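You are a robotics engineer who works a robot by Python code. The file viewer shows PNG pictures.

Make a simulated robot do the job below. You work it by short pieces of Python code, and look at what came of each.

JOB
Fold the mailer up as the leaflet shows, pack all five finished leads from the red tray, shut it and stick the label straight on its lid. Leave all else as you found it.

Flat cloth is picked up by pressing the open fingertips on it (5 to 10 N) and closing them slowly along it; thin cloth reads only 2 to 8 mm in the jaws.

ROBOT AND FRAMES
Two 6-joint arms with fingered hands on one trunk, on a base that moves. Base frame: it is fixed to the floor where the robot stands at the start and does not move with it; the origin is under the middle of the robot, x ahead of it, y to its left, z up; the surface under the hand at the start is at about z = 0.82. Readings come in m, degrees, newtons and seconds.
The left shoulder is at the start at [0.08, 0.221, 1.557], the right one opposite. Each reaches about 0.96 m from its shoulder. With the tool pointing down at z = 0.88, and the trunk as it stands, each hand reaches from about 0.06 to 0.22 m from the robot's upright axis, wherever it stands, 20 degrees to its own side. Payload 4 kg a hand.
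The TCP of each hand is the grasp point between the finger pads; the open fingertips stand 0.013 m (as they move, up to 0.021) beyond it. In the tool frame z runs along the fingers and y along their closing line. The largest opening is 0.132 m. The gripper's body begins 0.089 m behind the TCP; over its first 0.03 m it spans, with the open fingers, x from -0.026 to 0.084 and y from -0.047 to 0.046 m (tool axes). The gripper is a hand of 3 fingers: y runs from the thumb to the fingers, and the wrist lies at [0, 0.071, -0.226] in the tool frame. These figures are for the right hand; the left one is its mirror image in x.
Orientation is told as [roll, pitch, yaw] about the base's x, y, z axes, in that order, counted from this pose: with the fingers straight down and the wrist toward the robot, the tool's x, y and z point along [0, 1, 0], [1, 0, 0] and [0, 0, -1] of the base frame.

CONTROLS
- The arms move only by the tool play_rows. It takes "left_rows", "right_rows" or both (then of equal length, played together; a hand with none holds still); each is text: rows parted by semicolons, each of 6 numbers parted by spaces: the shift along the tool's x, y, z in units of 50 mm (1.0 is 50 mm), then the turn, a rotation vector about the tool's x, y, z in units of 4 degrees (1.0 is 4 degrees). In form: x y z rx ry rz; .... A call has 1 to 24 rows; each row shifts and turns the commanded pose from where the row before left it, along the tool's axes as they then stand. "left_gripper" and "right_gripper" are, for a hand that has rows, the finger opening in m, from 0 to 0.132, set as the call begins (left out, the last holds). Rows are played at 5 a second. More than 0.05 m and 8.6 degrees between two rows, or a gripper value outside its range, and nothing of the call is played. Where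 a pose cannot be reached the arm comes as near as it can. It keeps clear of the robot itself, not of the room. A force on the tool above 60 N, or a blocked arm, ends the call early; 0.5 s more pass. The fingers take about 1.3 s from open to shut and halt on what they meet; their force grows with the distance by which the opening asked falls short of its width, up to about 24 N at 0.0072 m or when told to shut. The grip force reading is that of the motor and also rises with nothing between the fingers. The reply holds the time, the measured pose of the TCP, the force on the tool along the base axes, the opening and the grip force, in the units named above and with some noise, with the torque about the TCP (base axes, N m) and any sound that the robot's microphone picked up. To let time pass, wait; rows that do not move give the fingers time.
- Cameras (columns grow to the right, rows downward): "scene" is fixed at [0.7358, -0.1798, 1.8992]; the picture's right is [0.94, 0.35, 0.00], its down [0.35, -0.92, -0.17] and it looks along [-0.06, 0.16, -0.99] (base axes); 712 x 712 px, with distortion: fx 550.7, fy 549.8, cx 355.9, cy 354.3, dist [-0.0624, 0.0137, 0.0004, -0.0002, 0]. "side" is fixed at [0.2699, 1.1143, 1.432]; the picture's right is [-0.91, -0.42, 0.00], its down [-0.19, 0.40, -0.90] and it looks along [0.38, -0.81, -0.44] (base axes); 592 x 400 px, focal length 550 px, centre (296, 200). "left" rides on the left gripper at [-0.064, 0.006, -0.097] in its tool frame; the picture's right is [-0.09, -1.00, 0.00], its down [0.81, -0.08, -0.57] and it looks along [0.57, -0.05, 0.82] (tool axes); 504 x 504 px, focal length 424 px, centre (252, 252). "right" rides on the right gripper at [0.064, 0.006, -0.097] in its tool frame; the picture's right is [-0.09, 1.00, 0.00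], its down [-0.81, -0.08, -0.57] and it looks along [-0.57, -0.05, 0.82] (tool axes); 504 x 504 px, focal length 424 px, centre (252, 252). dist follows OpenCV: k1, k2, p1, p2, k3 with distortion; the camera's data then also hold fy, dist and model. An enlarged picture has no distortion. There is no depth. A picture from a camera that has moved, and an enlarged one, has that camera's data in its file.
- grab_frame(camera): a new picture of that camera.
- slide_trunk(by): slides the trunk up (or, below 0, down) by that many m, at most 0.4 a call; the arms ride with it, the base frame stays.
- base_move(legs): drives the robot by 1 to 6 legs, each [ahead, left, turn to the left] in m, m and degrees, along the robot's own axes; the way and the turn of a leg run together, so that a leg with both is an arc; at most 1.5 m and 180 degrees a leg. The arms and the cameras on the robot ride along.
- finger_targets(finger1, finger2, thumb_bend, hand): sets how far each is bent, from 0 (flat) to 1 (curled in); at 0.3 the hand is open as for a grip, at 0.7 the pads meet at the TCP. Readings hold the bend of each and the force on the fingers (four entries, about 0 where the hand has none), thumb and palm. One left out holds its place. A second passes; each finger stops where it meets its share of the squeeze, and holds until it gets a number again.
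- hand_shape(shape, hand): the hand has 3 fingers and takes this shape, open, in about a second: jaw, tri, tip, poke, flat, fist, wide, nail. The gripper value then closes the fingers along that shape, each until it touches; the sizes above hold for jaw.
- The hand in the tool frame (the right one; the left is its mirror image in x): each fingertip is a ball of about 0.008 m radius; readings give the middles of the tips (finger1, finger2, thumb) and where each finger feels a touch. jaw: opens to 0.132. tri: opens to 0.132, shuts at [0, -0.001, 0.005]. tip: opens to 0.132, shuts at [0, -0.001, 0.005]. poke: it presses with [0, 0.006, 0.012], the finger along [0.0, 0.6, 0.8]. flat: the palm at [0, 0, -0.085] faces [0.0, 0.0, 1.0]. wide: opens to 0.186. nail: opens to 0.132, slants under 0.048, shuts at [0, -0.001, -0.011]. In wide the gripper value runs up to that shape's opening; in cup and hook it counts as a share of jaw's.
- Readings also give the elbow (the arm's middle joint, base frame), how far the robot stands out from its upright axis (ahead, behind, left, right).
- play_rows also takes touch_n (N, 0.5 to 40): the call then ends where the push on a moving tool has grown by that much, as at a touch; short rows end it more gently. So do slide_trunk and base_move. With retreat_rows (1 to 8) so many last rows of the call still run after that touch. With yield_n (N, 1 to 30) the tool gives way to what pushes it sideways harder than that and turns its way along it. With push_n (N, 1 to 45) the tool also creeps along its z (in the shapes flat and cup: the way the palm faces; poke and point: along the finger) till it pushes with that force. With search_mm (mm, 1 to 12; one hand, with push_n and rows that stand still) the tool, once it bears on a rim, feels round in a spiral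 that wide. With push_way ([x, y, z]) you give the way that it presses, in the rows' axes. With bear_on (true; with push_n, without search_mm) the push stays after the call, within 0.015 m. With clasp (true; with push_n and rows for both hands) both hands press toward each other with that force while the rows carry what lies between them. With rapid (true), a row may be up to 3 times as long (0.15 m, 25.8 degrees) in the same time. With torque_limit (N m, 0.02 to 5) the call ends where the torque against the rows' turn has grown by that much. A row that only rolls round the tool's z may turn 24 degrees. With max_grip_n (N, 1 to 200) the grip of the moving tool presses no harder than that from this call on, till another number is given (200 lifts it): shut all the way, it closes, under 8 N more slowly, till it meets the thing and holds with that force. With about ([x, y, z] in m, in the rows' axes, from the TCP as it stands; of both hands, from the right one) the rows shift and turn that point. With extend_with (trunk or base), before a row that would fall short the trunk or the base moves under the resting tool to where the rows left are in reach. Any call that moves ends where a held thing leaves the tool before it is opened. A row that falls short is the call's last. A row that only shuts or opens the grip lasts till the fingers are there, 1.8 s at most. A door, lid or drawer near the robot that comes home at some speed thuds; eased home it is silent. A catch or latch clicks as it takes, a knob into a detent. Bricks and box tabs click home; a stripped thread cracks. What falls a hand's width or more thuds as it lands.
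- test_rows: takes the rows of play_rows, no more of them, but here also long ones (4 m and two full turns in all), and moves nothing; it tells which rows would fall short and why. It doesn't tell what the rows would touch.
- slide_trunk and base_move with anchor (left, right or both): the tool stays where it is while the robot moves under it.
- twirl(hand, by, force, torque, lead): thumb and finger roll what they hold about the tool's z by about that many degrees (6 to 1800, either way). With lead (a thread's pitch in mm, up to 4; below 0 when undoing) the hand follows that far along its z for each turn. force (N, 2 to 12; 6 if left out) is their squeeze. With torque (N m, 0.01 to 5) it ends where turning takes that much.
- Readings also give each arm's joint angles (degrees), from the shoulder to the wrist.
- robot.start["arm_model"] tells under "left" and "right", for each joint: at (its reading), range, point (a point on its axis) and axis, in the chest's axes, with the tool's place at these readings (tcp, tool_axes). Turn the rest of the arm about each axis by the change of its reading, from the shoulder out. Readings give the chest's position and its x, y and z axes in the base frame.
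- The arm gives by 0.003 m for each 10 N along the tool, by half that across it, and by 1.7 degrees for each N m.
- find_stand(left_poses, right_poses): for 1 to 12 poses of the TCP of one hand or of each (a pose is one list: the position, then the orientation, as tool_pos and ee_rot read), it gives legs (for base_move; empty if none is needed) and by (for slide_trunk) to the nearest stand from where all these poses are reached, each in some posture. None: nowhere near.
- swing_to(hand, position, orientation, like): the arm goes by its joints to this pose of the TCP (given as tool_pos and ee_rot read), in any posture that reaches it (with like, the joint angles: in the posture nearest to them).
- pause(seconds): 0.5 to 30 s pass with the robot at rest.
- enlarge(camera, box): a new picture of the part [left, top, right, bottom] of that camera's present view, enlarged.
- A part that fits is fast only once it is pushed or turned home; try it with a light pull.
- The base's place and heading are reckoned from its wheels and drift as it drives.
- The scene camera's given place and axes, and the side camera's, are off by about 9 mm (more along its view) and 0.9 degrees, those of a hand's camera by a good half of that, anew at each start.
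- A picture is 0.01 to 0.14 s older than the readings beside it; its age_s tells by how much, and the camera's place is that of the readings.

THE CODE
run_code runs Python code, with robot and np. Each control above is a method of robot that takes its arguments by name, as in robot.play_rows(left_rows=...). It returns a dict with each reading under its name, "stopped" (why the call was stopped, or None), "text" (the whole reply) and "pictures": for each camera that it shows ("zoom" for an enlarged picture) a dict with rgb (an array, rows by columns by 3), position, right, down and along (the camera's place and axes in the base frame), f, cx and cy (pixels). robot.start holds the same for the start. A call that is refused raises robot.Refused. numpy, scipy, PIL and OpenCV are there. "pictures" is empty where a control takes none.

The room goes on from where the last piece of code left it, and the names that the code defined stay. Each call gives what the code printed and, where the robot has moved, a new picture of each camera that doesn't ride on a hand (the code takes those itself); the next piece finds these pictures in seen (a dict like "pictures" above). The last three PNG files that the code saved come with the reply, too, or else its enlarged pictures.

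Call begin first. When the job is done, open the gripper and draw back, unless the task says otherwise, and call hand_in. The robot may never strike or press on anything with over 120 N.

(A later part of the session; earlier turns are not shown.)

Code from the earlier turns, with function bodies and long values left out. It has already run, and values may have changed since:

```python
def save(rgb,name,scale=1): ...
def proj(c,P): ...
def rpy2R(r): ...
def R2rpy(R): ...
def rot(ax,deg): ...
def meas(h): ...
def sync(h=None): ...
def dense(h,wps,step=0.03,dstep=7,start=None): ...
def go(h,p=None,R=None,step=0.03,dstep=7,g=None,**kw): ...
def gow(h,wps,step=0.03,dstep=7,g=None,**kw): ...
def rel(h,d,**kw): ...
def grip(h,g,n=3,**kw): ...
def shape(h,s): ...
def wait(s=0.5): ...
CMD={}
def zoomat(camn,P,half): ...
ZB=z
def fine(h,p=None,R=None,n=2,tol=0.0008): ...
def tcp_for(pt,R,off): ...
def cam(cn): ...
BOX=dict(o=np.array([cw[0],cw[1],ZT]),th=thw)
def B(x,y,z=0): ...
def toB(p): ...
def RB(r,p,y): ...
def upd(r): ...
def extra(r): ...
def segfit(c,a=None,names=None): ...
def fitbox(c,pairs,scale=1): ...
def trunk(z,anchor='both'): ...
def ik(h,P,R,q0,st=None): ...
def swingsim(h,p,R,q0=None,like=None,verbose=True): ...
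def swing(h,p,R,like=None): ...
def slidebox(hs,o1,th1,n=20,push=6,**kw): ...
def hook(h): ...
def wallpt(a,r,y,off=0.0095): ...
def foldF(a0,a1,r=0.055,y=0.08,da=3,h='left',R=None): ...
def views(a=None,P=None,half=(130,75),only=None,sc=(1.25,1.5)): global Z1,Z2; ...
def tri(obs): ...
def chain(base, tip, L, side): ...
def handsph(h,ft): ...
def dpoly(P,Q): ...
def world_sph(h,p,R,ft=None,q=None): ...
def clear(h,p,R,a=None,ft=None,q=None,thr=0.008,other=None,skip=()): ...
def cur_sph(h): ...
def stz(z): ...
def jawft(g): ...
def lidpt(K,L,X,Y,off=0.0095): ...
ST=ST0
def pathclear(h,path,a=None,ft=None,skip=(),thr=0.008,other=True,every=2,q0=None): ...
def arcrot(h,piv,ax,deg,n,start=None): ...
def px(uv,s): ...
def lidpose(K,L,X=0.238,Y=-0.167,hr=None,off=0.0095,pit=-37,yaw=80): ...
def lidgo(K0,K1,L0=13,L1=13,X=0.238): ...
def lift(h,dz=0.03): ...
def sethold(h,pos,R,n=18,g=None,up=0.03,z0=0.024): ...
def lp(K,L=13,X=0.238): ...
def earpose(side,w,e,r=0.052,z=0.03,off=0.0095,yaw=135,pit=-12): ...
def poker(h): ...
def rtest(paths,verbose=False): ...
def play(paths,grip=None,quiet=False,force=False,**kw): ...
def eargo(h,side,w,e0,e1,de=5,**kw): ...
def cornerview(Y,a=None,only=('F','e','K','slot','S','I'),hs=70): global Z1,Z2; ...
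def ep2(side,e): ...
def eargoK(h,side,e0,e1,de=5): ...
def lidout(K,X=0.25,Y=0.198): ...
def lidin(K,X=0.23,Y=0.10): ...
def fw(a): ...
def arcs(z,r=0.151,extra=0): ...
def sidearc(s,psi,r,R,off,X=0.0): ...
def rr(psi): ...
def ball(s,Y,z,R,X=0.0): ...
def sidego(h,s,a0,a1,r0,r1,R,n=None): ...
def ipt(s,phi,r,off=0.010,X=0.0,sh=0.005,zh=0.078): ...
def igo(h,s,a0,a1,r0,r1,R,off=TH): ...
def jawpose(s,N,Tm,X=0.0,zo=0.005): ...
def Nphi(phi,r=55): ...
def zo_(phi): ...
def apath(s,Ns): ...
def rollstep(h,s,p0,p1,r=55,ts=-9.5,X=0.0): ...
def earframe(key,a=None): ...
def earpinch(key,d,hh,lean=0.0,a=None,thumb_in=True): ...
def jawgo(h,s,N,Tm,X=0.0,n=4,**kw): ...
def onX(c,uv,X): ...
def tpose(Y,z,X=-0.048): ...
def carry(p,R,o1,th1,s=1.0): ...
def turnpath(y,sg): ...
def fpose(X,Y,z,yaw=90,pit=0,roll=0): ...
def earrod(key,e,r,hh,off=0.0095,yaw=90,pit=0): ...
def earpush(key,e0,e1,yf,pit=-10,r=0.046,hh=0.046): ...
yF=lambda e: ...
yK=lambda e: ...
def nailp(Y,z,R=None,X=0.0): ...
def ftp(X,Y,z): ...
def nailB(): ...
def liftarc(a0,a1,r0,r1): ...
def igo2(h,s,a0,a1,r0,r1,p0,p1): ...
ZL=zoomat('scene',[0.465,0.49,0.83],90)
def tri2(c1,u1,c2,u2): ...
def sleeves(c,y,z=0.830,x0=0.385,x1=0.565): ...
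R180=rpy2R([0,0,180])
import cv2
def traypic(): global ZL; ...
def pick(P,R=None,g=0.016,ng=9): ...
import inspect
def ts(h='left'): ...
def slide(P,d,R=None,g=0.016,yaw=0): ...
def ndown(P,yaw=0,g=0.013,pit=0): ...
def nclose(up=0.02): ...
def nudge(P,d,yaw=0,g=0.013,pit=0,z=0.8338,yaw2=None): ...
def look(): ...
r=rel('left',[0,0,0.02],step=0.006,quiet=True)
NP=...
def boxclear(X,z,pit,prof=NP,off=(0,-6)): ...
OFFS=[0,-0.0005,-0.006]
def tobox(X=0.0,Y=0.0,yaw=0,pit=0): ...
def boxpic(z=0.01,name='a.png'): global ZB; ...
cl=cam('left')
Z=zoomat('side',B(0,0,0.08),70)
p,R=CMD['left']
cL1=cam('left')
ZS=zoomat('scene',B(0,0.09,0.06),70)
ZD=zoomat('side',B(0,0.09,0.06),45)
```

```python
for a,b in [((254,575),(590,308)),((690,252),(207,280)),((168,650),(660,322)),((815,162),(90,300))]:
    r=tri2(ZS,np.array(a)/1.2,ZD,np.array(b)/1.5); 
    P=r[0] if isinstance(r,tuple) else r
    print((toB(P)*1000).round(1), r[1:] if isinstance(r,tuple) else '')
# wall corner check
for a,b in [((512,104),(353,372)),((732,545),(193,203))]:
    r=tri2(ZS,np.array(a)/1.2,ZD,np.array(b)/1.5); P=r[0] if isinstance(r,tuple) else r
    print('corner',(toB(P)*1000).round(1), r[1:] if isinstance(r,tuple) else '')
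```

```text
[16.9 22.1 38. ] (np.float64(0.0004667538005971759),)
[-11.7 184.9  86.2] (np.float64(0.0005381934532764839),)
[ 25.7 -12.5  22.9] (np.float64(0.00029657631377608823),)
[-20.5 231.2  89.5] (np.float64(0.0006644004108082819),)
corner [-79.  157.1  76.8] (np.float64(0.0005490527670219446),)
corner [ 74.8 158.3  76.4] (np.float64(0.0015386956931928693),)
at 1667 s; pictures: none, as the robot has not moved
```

```python
def Rlead(d,pit):
    d=np.array(d,float); d/=np.linalg.norm(d); x=-d
    z=np.array([0,0,-1.0]); z-=x*(x@z); z/=np.linalg.norm(z); y=np.cross(z,x)
    R=np.stack([x,y,z],1)
    return R@(rpy2R([0,0,180]).T@rpy2R([0,pit,180]))
RBx=rot([0,0,1],BOX['th'])
print(np.abs(Rlead([0,1,0],30)-rpy2R([0,30,180])).max())
d=RBx@np.array([-28.6,162.8,48.2]); Rg=Rlead(d,30); S=B(0.003,0.098,0.071); OFFJ=[0,-0.0005,0.003]
print(R2rpy(Rg), Rg.round(2))
pg=tcp_for(S,Rg,OFFJ); pa=pg-Rg[:,2]*0.035
wps=[(pa+[0,0,0.06],Rg),(pa,Rg)]
pathclear('left',dense('left',wps+[(pg,Rg)]),ft=jawft(0.02))
gow('left',wps,g=0.02,quiet=True); fine('left')
cl=cam('left'); im=cl['rgb'].copy()
for t in proj(cl,np.array([S+d/np.linalg.norm(d)*k for k in (-0.03,0,0.03)])): cv2.circle(im,tuple(np.int32(t+[12,10])),3,(255,0,255),-1)
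save(im,'b.png',1.5)
ZD=zoomat('side',B(0,0.09,0.06),45); save(ZD['rgb'],'c.png',1.5)
```

```text
1.2246467991473532e-16
[-18.6091  28.6859 149.1809] [[-0.35 -0.75  0.55]
 [-0.89  0.45  0.04]
 [-0.28 -0.48 -0.83]]
path left err 0 qmin [ -7. -14.   0.  85.  22. -74. 108.] qmax [ 27.  -6.   0. 114.  52. -12. 140.] {}
at 1672 s; pictures: scene, side, b.png, c.png
```

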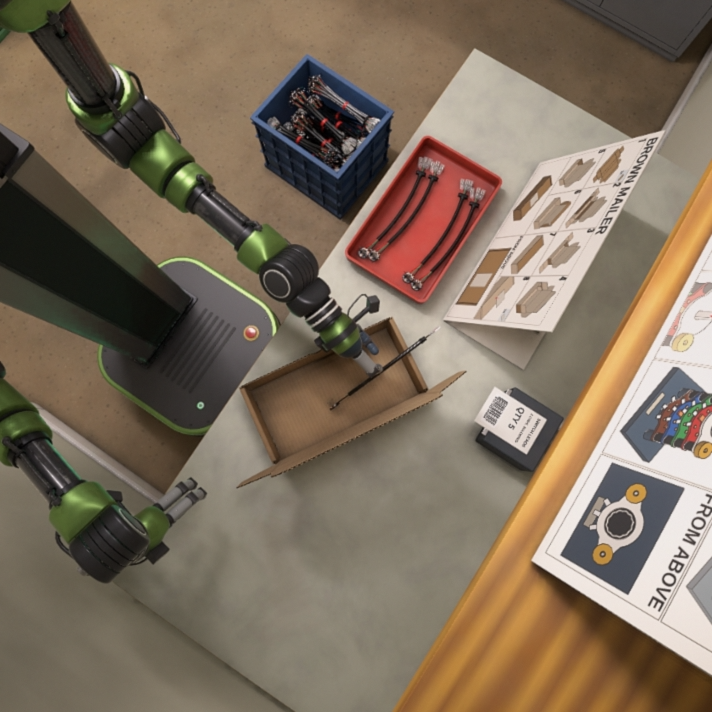

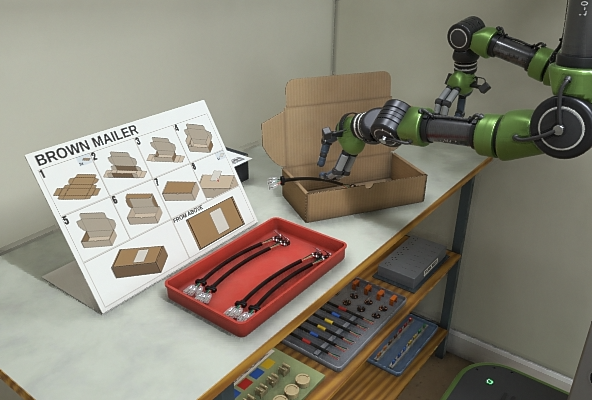

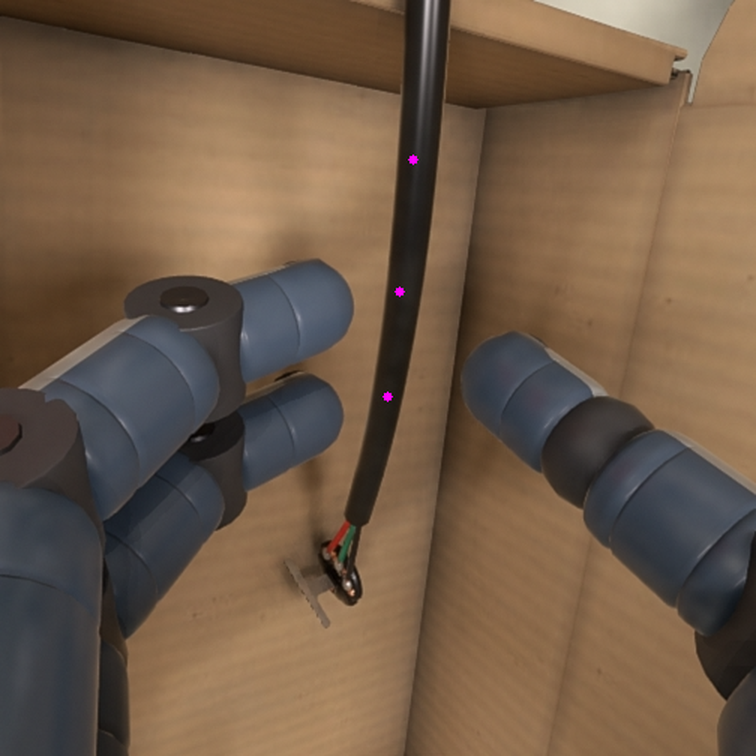

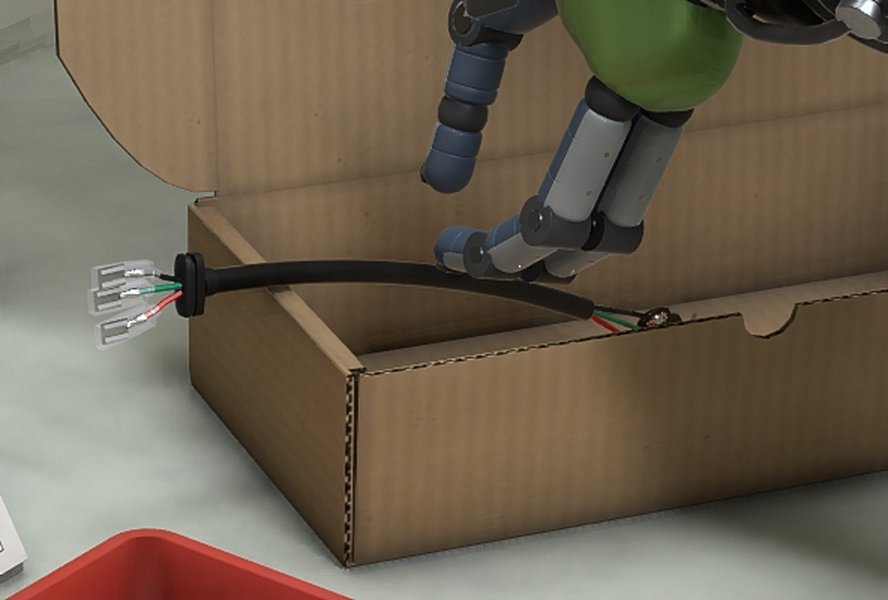

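```python
print(proj(ZD,S)*1.5)
r=go('left',pg,Rg,step=0.006,quiet=True); fine('left'); ts()
cl=cam('left'); save(cl['rgb'],'a.png',1.3)
r=grip('left',0.0,9,max_grip_n=5); ts(); print(extra(r))
cl=cam('left'); save(cl['rgb'],'b.png',1.3)
ZD=zoomat('side',B(0,0.09,0.06),45); save(ZD['rgb'],'c.png',1.5)
```

```text
[[419.9409 269.3324]]
 tipsT [[-11.9, 18.0, 6.3], [11.8, 18.6, 4.4], [0.5, -18.6, 3.3]] z [882.7, 877.5, 899.5] gap 0.0194 ff [0.0, 0.0, 0.1, 0.0, 0.1, 0.0] F [-0.28, 0.35, -1.0] touch None
 tipsT [[-12.3, 10.7, 6.5], [11.4, 10.3, 4.8], [-0.3, -10.7, 3.9]] z [886.1, 881.2, 895.3] gap 0.0033 ff [3.3, 1.8, 0.1, 0.0, 5.6, 0.0] F [-0.34, -0.79, 0.9] touch [[-0.012, 0.0042, 0.007], [0.0118, 0.0039, 0.0068], [-0.0001, -0.0046, 0.0059]]
at 1678 s; pictures: scene, side, a.png, b.png, c.png
```

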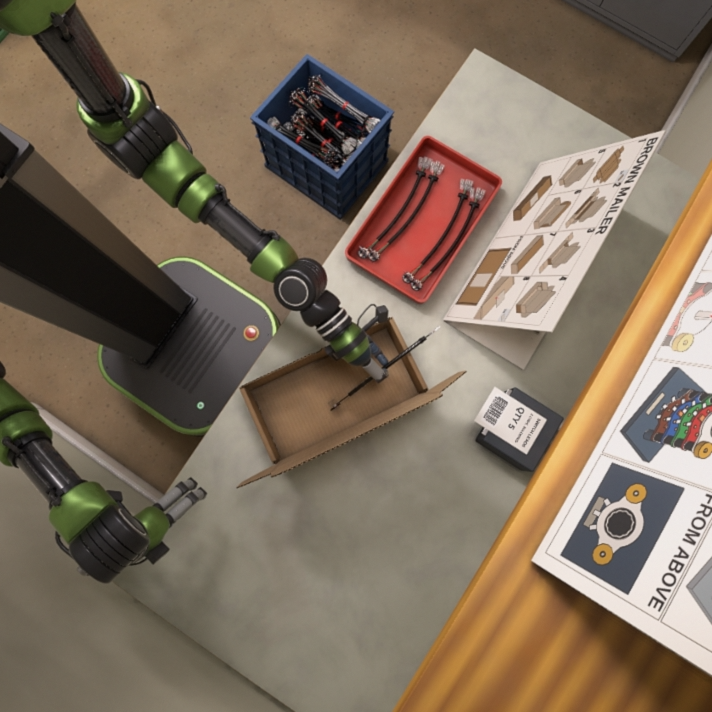

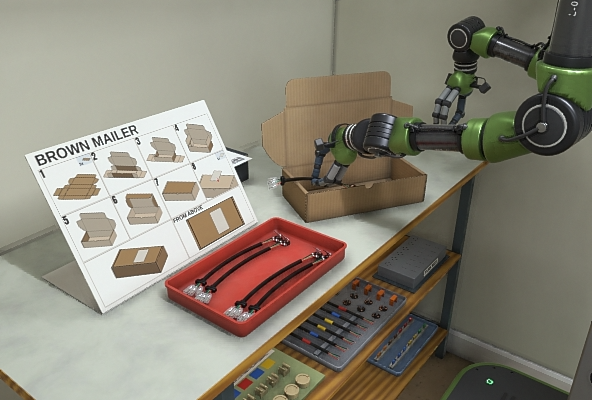

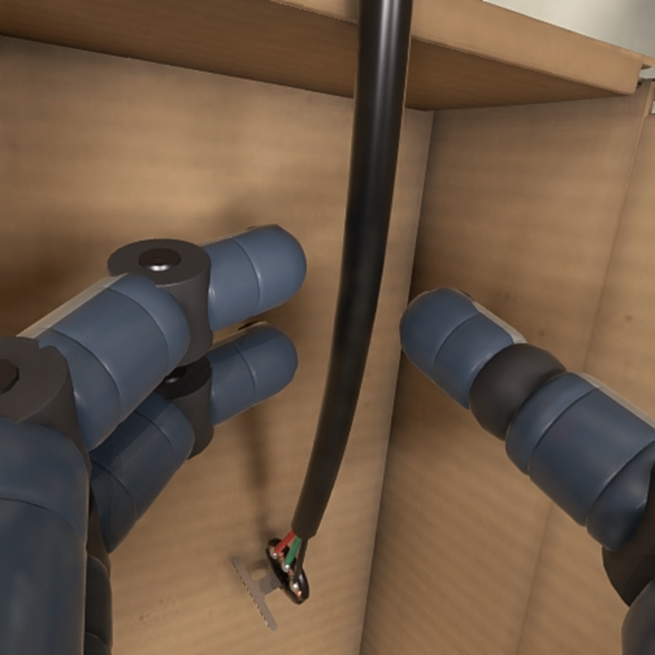

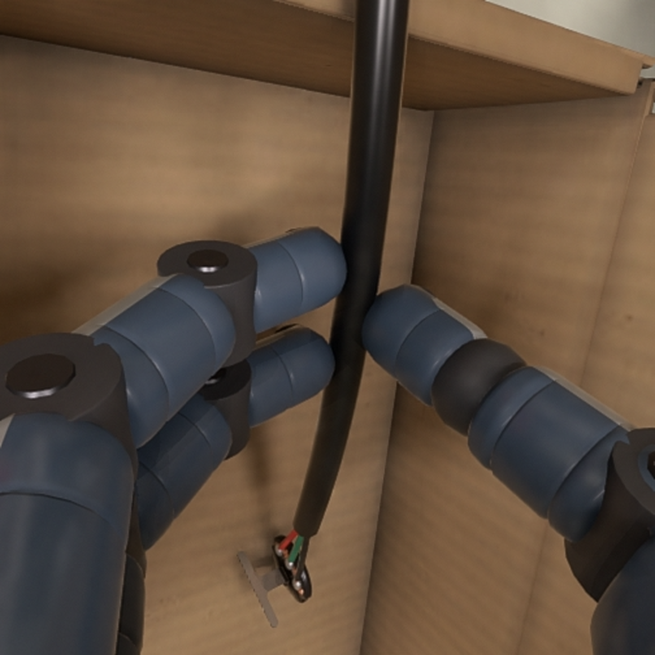

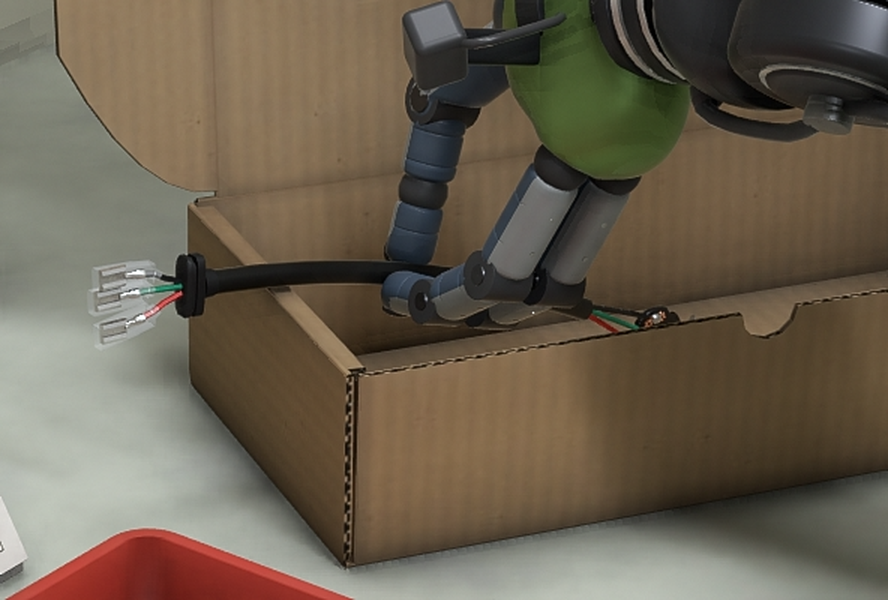

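```python
OFFH=[0,-0.0003,0.007]
p,R=CMD['left']; s=p+R@np.array(OFFH)
R1=Rlead(RBx@np.array([0,162.8,48.2]),25); R2=RB(0,10,180); R3=RB(0,0,180)
wps=[(tcp_for(s+[0,0,0.025],R,OFFH),R),(tcp_for(B(0.005,0.0,0.098),R1,OFFH),R1),(tcp_for(B(0.005,0.0,0.07),R2,OFFH),R2),(tcp_for(B(0.005,0.0,0.05),R3,OFFH),R3)]
pathclear('left',dense('left',wps),ft=jawft(0.005))
r=gow('left',wps,step=0.01,dstep=3,quiet=True); wait(0.5); print(extra(r)); ts()
boxpic(0.03); cl=cam('left'); save(cl['rgb'],'b.png',1.3)
```

```text
path left err 0 qmin [-19. -12.   0.  83.  13. -49. 121.] qmax [ -6.   3.   0.  97.  39. -15. 158.] {}

 tipsT [[-12.3, 10.7, 6.5], [11.4, 10.3, 4.8], [-0.3, -10.7, 3.9]] z [872.0, 873.8, 874.8] gap 0.0033 ff [2.9, 2.2, 0.1, 0.0, 5.2, 0.0] F [-0.2, -0.04, -0.4] touch [[-0.0112, 0.0036, 0.0075], [0.0123, 0.004, 0.0069], [0.0001, -0.0046, 0.0071]]
at 1685 s; pictures: scene, side, a.png, b.png
```

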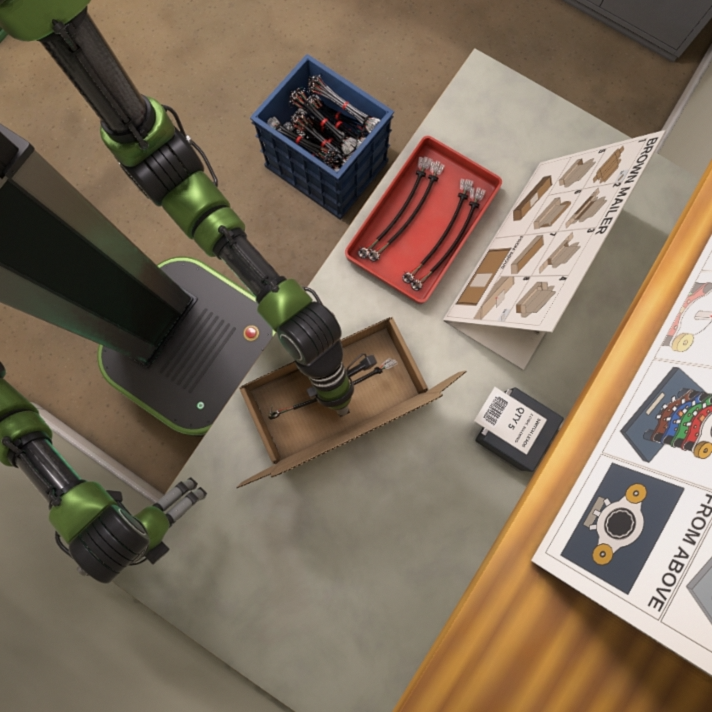

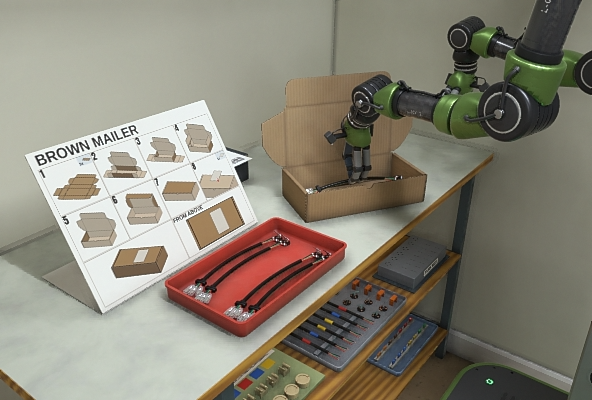

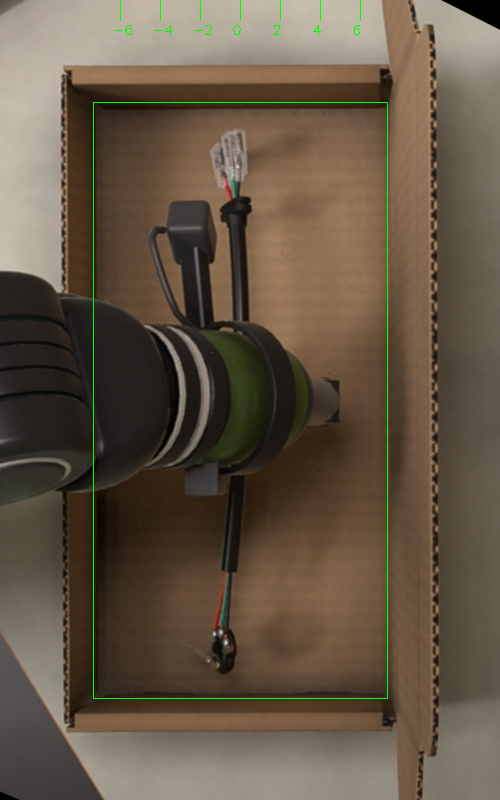

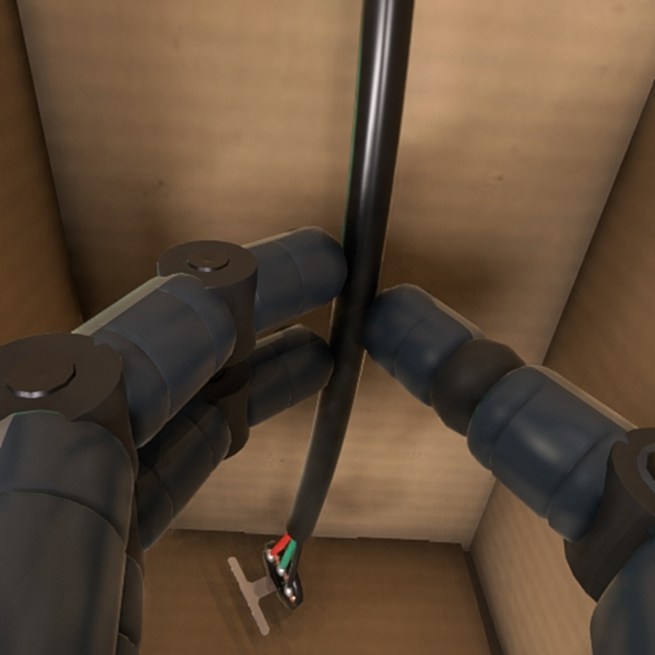

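```python
R4=RB(0,4,180)
r=gow('left',[(tcp_for(B(0.005,0.0,0.034),R3,OFFH),R3),(tcp_for(B(0.014,0.0,0.016),R4,OFFH),R4)],step=0.003,dstep=1,touch_n=3,quiet=True); wait(0.5); print(extra(r)); ts()
cl=cam('left'); save(cl['rgb'],'b.png',1.3)
r=grip('left',0.014,5); print(extra(r)); sync('left')
rel('left',[0,0,0.025],step=0.006,quiet=True); wait(0.5); ts()
cl=cam('left'); save(cl['rgb'],'c.png',1.3); boxpic(0.007)
```

```text
stopped in row 10 (left hand): the force on the tool changed by as much as was asked; the commanded pose now lies on the row's line, as far along as the tool go
 tipsT [[-11.9, 9.2, 4.3], [11.4, 10.3, 4.8], [0.4, -12.2, 5.0]] z [851.2, 850.8, 851.1] gap 0.0034 ff [3.1, 2.2, 0.0, 0.0, 5.4, 0.0] F [1.16, -0.15, 0.9] touch [[-0.0112, 0.0025, 0.0064], [0.0125, 0.0042, 0.0071], [-0.0005, -0.0052, 0.007]]

 tipsT [[-12.3, 14.8, 6.5], [11.8, 15.1, 6.3], [0.3, -16.0, 4.1]] z [873.9, 874.2, 877.2] gap 0.0143 ff [0.1, 0.0, 0.0, 0.0, 0.0, 0.1] F [0.02, -0.1, 0.2] touch None
at 1691 s; pictures: scene, side, b.png, c.png, a.png
```

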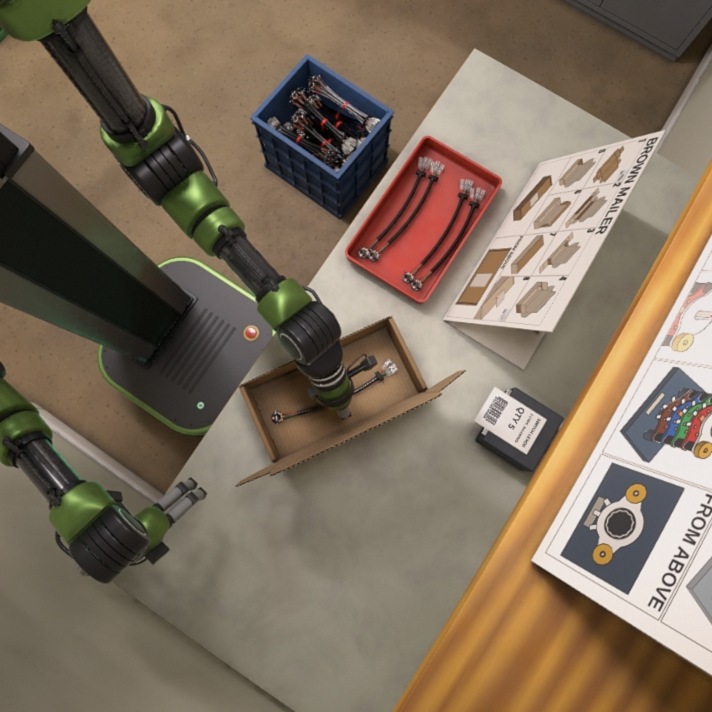

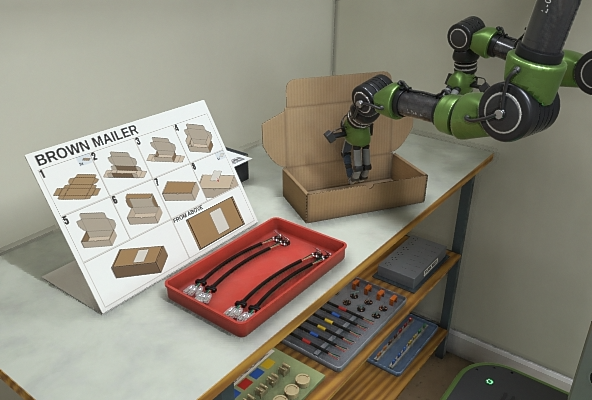

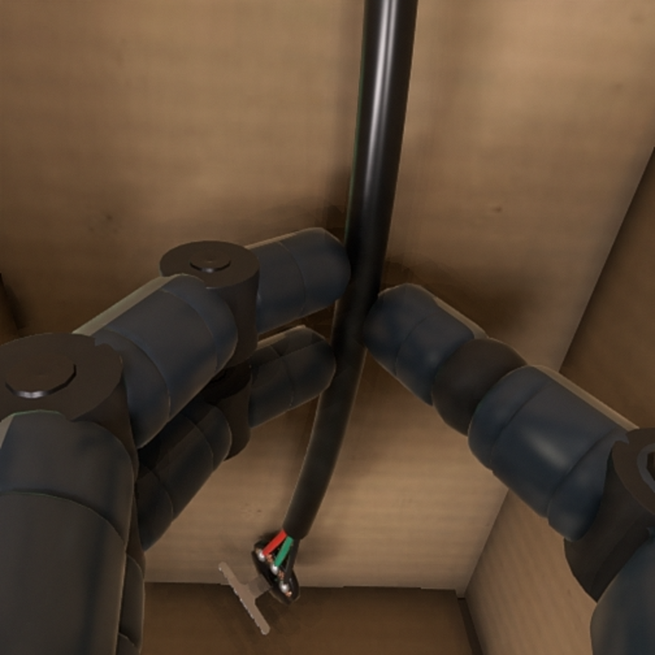

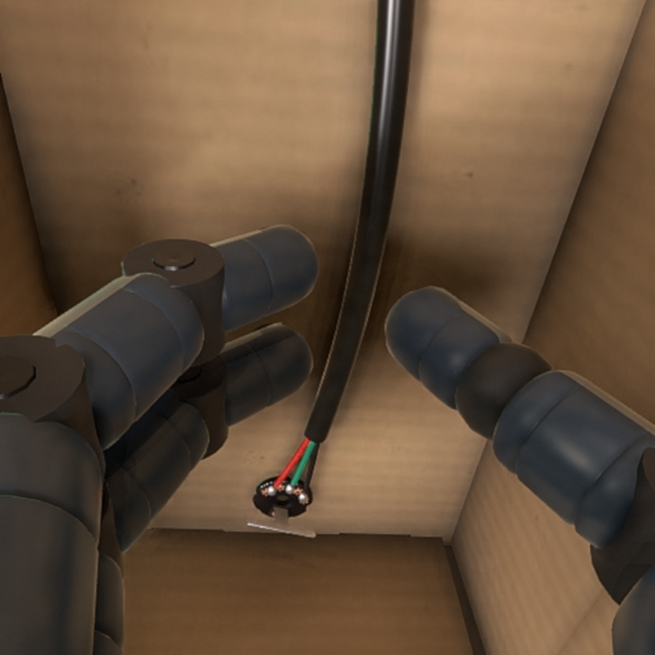

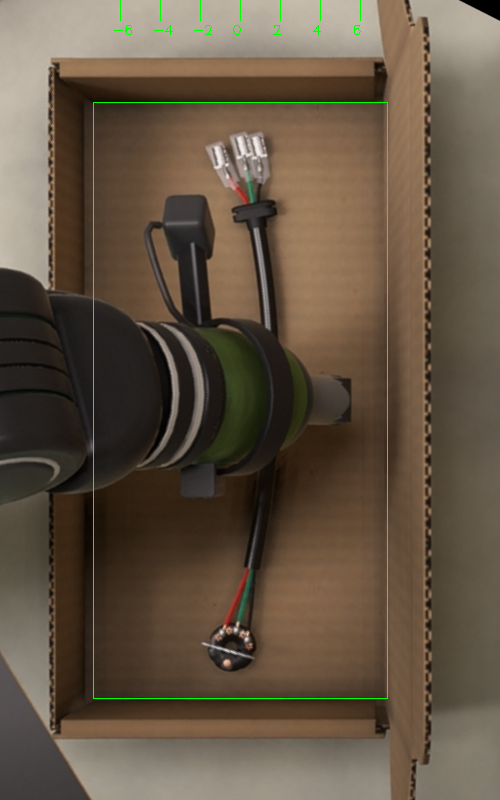

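```python
def totray():
    p,R=CMD['left']; R1=rot([0,0,1],-15)@R180
    wps=[(B(0,0.0,0.12),RB(0,0,180)),(np.array([0.485,0.34,0.96]),R1),(np.array([0.48,0.56,0.99]),R180)]
    gow('left',wps,quiet=True); wait(0.5)
    traypic()
    for y in (0.44,0.46,0.48,0.50): print(y,[round(float(a)-0.002,4) for a,b in sleeves(ZL,y)])
totray(); boxpic(0.076,'b.png')
```

```text
0.42 [0.4194, 0.4404, 0.523, 0.5482]
0.487 [0.423, 0.4485, 0.5266, 0.5533]
0.555 [0.4156, 0.4434, 0.5191, 0.5481]
0.44 [0.4198, 0.443, 0.5219, 0.5489]
0.46 [0.4208, 0.4453, 0.5231, 0.5507]
0.48 [0.4211, 0.4463, 0.5246, 0.5513]
0.5 [0.4204, 0.4465, 0.5239, 0.551]
at 1697 s; pictures: scene, side, a.png, b.png
```

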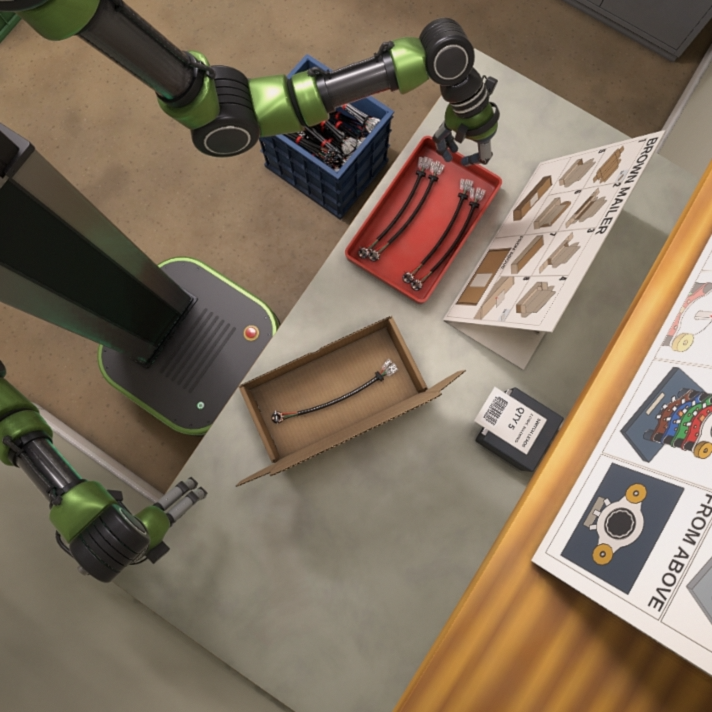

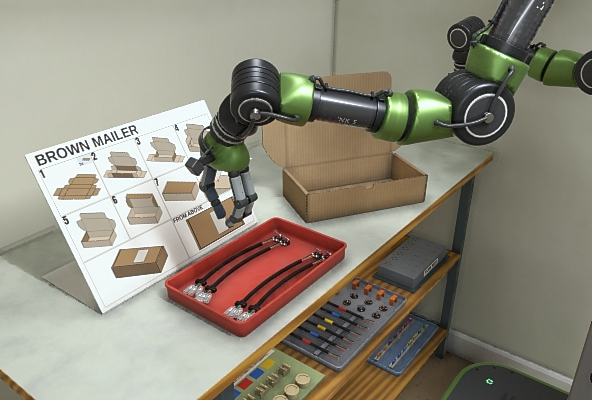

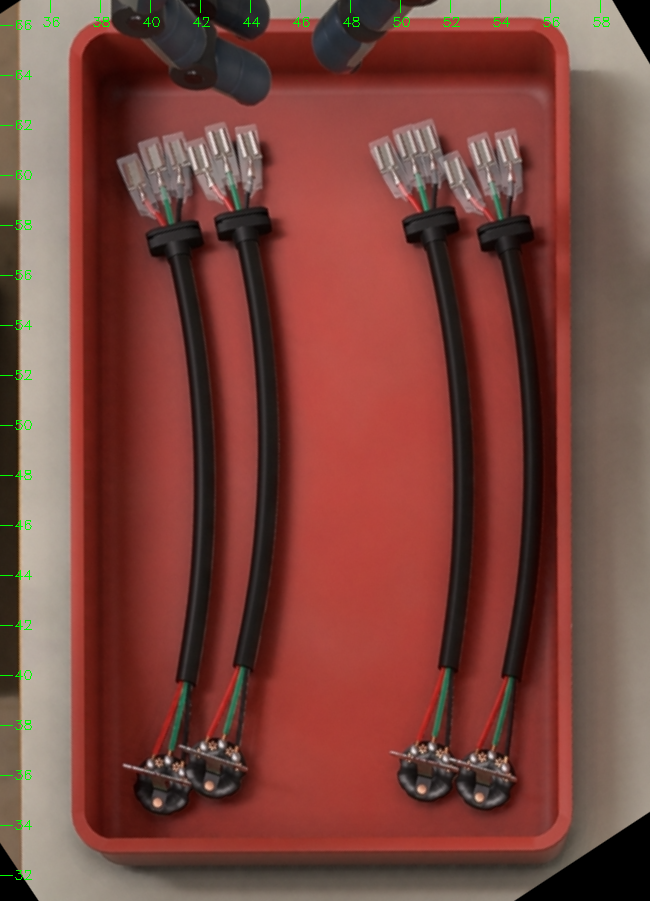

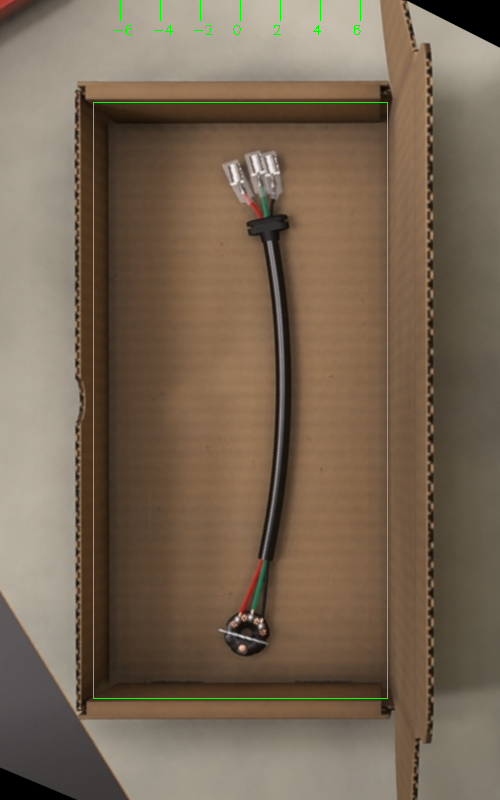

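```python
BOX['o']=np.array(BOX['o'])+RBx@np.array([-0.004,0,0])
nudge([0.5235,0.483],[-0.0325,0],yaw=0,g=0.012,z=0.8353,pit=3)
look()
```

```text
tipsT [[-11.6, 14.2, 5.0], [12.5, 12.6, 5.8], [-0.1, -14.7, 4.7]] z [833.6, 832.8, 835.4] gap 0.0108 ff [0.0, 0.0, 0.1, 0.0, 0.1, 0.1] F [-0.49, 0.81, 0.2] touch None

 tipsT [[-11.6, 14.2, 5.0], [12.5, 12.6, 5.8], [-0.1, -15.0, 4.0]] z [836.3, 835.5, 838.8] gap 0.0131 ff [0.0, 0.0, 0.0, 0.0, 0.1, 0.1] F [-0.1, -0.02, -0.1] touch None
0.42 [0.4194, 0.4404, 0.4765, 0.5482]
0.487 [0.423, 0.4486, 0.496, 0.5533]
0.555 [0.4156, 0.4434, 0.505, 0.5481]
0.44 [0.4198, 0.443, 0.4823, 0.5491]
0.46 [0.4208, 0.4453, 0.4876, 0.5507]
0.48 [0.4211, 0.4463, 0.4933, 0.5513]
0.5 [0.4204, 0.4465, 0.4972, 0.551]
at 1714 s; pictures: scene, side, b.png, a.png
```

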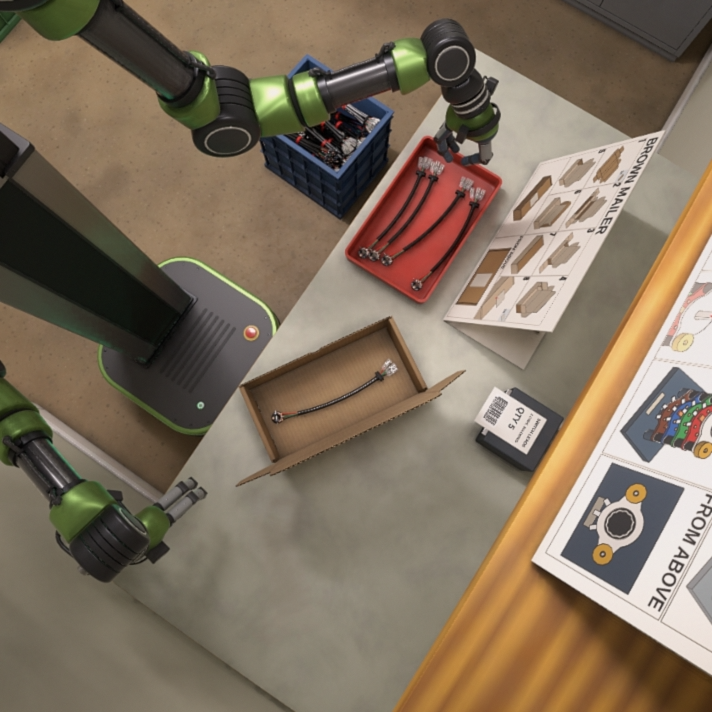

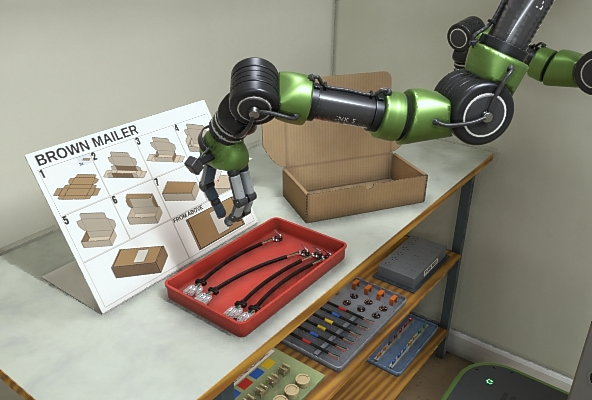

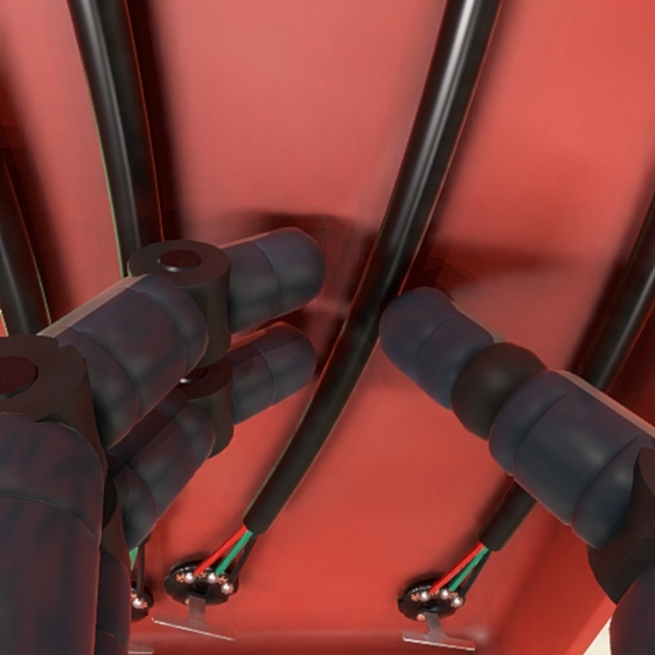

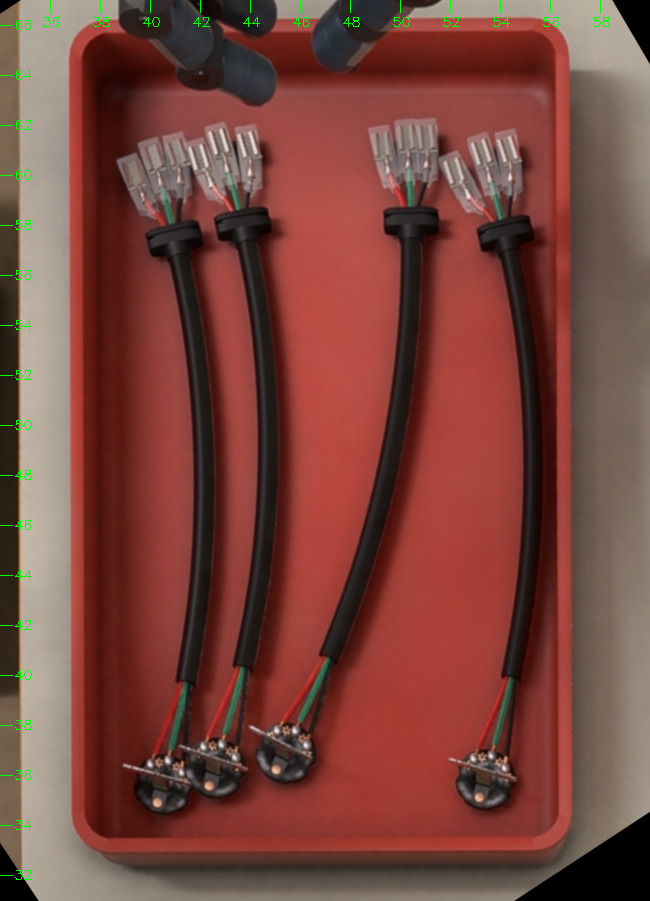

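```python
def unrect(u,v,z):
    P=np.array([0.34+u*0.0004,0.67-v*0.0004,0.830]); c=np.array(ZL['position']); return c+(P-c)*(z-c[2])/(P[2]-c[2])
print('far rim',unrect(400,20,0.855),unrect(400,32,0.855),'near rim',unrect(400,838,0.855),'back rim',unrect(557,400,0.855),unrect(568,400,0.855),'front',unrect(83,400,0.855))
shape('left','nail'); grip('left',0.014,7); sync('left')
ndown([0.4968,0.497],-11,g=0.014)
def nclose2():
    pw=(meas('left')[1].T@np.array([0,0,-1.0])).round(3).tolist()
    r=play({'left':[CMD['left']]*5},push_n=4,push_way=pw,quiet=True); sync('left'); ts()
    r=play({'left':[CMD['left']]*7},grip={'left':0.0},max_grip_n=4,push_n=3,push_way=pw,quiet=True); sync('left'); ts(); print(extra(r))
    cl=cam('left'); save(cl['rgb'],'a.png',1.3)
nclose2()
```

```text
far rim [0.5024 0.647  0.855 ] [0.5024 0.6423 0.855 ] near rim [0.5024 0.3273 0.855 ] back rim [0.5638 0.4985 0.855 ] [0.5681 0.4985 0.855 ] front [0.3785 0.4985 0.855 ]
 tipsT [[-11.9, 14.9, -9.9], [12.2, 14.8, -11.4], [-0.0, -16.6, -11.9]] z [833.0, 834.5, 835.0] gap 0.0139 ff [0.1, 0.0, 0.1, 0.0, 1.1, 0.1] F [-1.27, -0.28, 1.5] touch [None, None, [0.0006, -0.0138, -0.0011]]
 tipsT [[-11.9, 14.9, -9.9], [12.2, 14.8, -11.4], [-0.0, -15.6, -12.3]] z [832.6, 834.1, 835.0] gap 0.0147 ff [0.0, 0.1, 0.0, 0.0, 4.8, 0.2] F [-0.89, 0.31, 4.5] touch [None, None, [0.001, -0.0145, -0.0021]]
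 tipsT [[-11.5, 8.4, -11.7], [11.8, 10.4, -11.0], [0.7, -10.7, -11.9]] z [834.6, 833.8, 834.7] gap 0.0037 ff [2.7, 1.4, 0.0, 0.0, 5.1, 0.0] F [1.01, 0.53, 3.4] touch [[-0.0125, 0.0042, -0.0075], [0.012, 0.003, -0.0077], [0.0003, -0.0051, -0.0074]]
at 1731 s; pictures: scene, side, b.png, c.png, a.png
```

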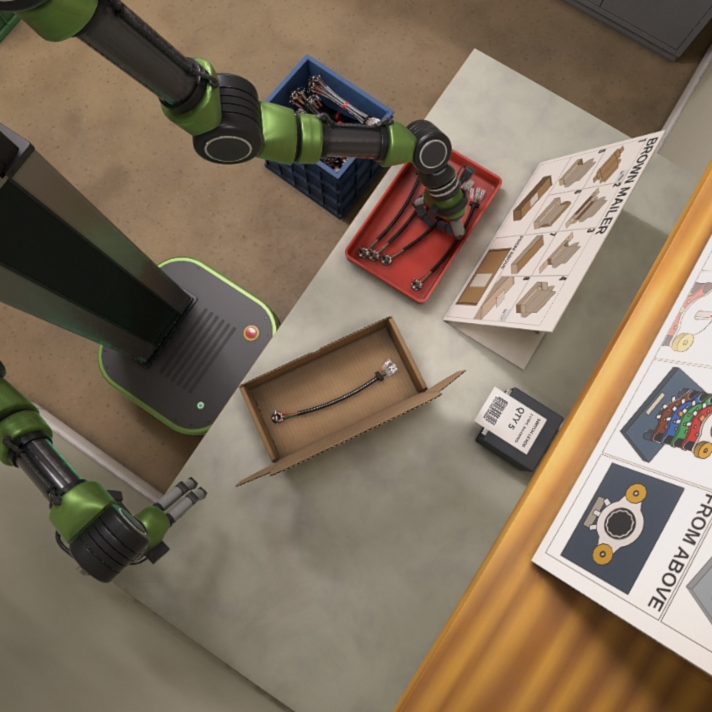

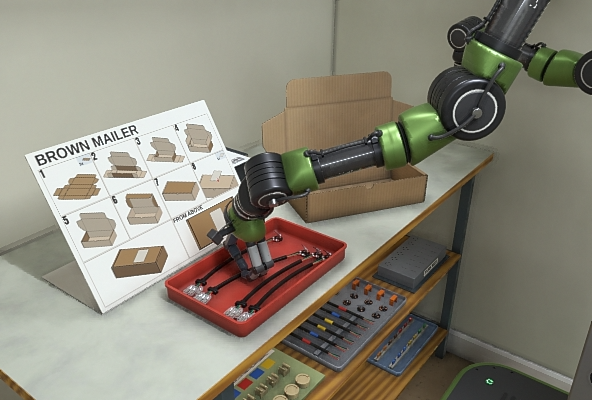

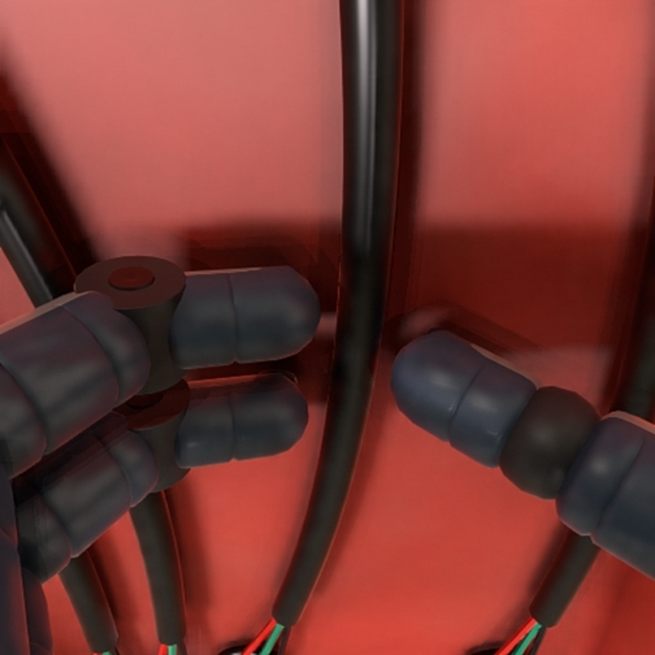

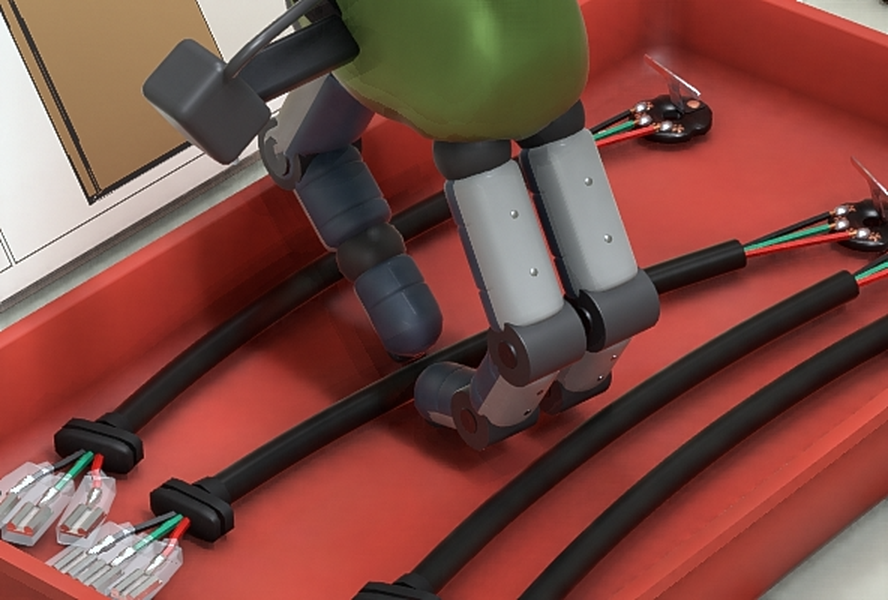

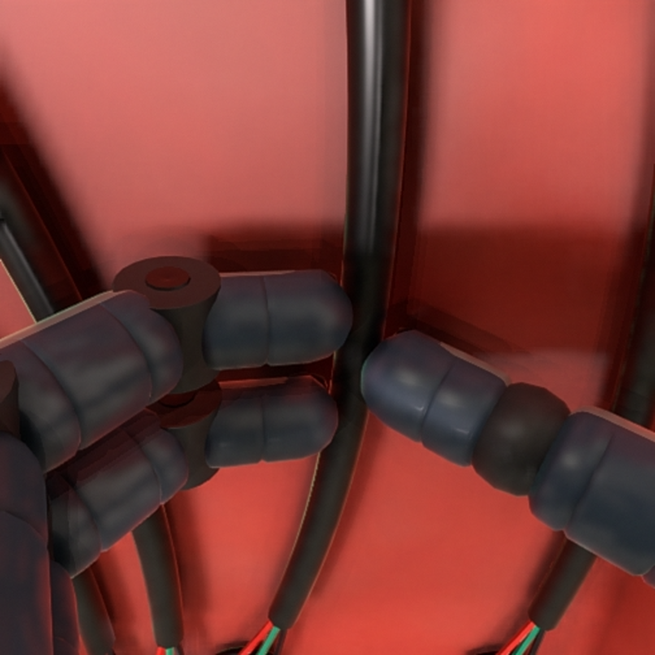

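```python
OFFS=[0,-0.0005,-0.0055]
def prop(x=0.497,y=0.587,yaw=0,z=0.8495):
    p,R=CMD['left']; s=p+R@np.array(OFFS)
    dd=rot([0,0,1],yaw)@np.array([0,np.cos(np.radians(9)),np.sin(np.radians(9))]); R1=Rlead(dd,0)
    wps=[(tcp_for([s[0],s[1],0.843],R,OFFS),R),(tcp_for([x,s[1]+0.008,0.860],R1,OFFS),R1),(tcp_for([x,y,0.860],R1,OFFS),R1),(tcp_for([x,y,z],R1,OFFS),R1)]
    r=gow('left',wps,step=0.008,dstep=3,quiet=True); wait(0.5); print(extra(r)); ts()
    cl=cam('left'); save(cl['rgb'],'b.png',1.3)
    if r['stopped']: return False
    r=grip('left',0.013,4); print(extra(r)); sync('left'); wait(0.5)
    cl=cam('left'); save(cl['rgb'],'a.png',1.3)
    rel('left',[0,0,0.02],step=0.005,quiet=True); rel('left',[0,0,0.06],step=0.015,quiet=True); wait(0.5)
    global ZD
    ZD=zoomat('side',[x,y,0.85],75); save(ZD['rgb'],'c.png',1.5); return True
prop(yaw=-2)
```

```text
stopped in row 4 (left hand): the held thing left the tool; the commanded pose is now the measured one
 tipsT [[-11.9, 3.8, -10.5], [12.5, 4.4, -11.1], [0.1, -5.6, -12.3]] z [846.2, 846.7, 847.9] gap 0.0 ff [0.0, 0.0, 0.1, 0.1, 0.1, 0.0] F [-0.5, -0.52, 0.3] touch None
at 1734 s; pictures: scene, side, b.png
```

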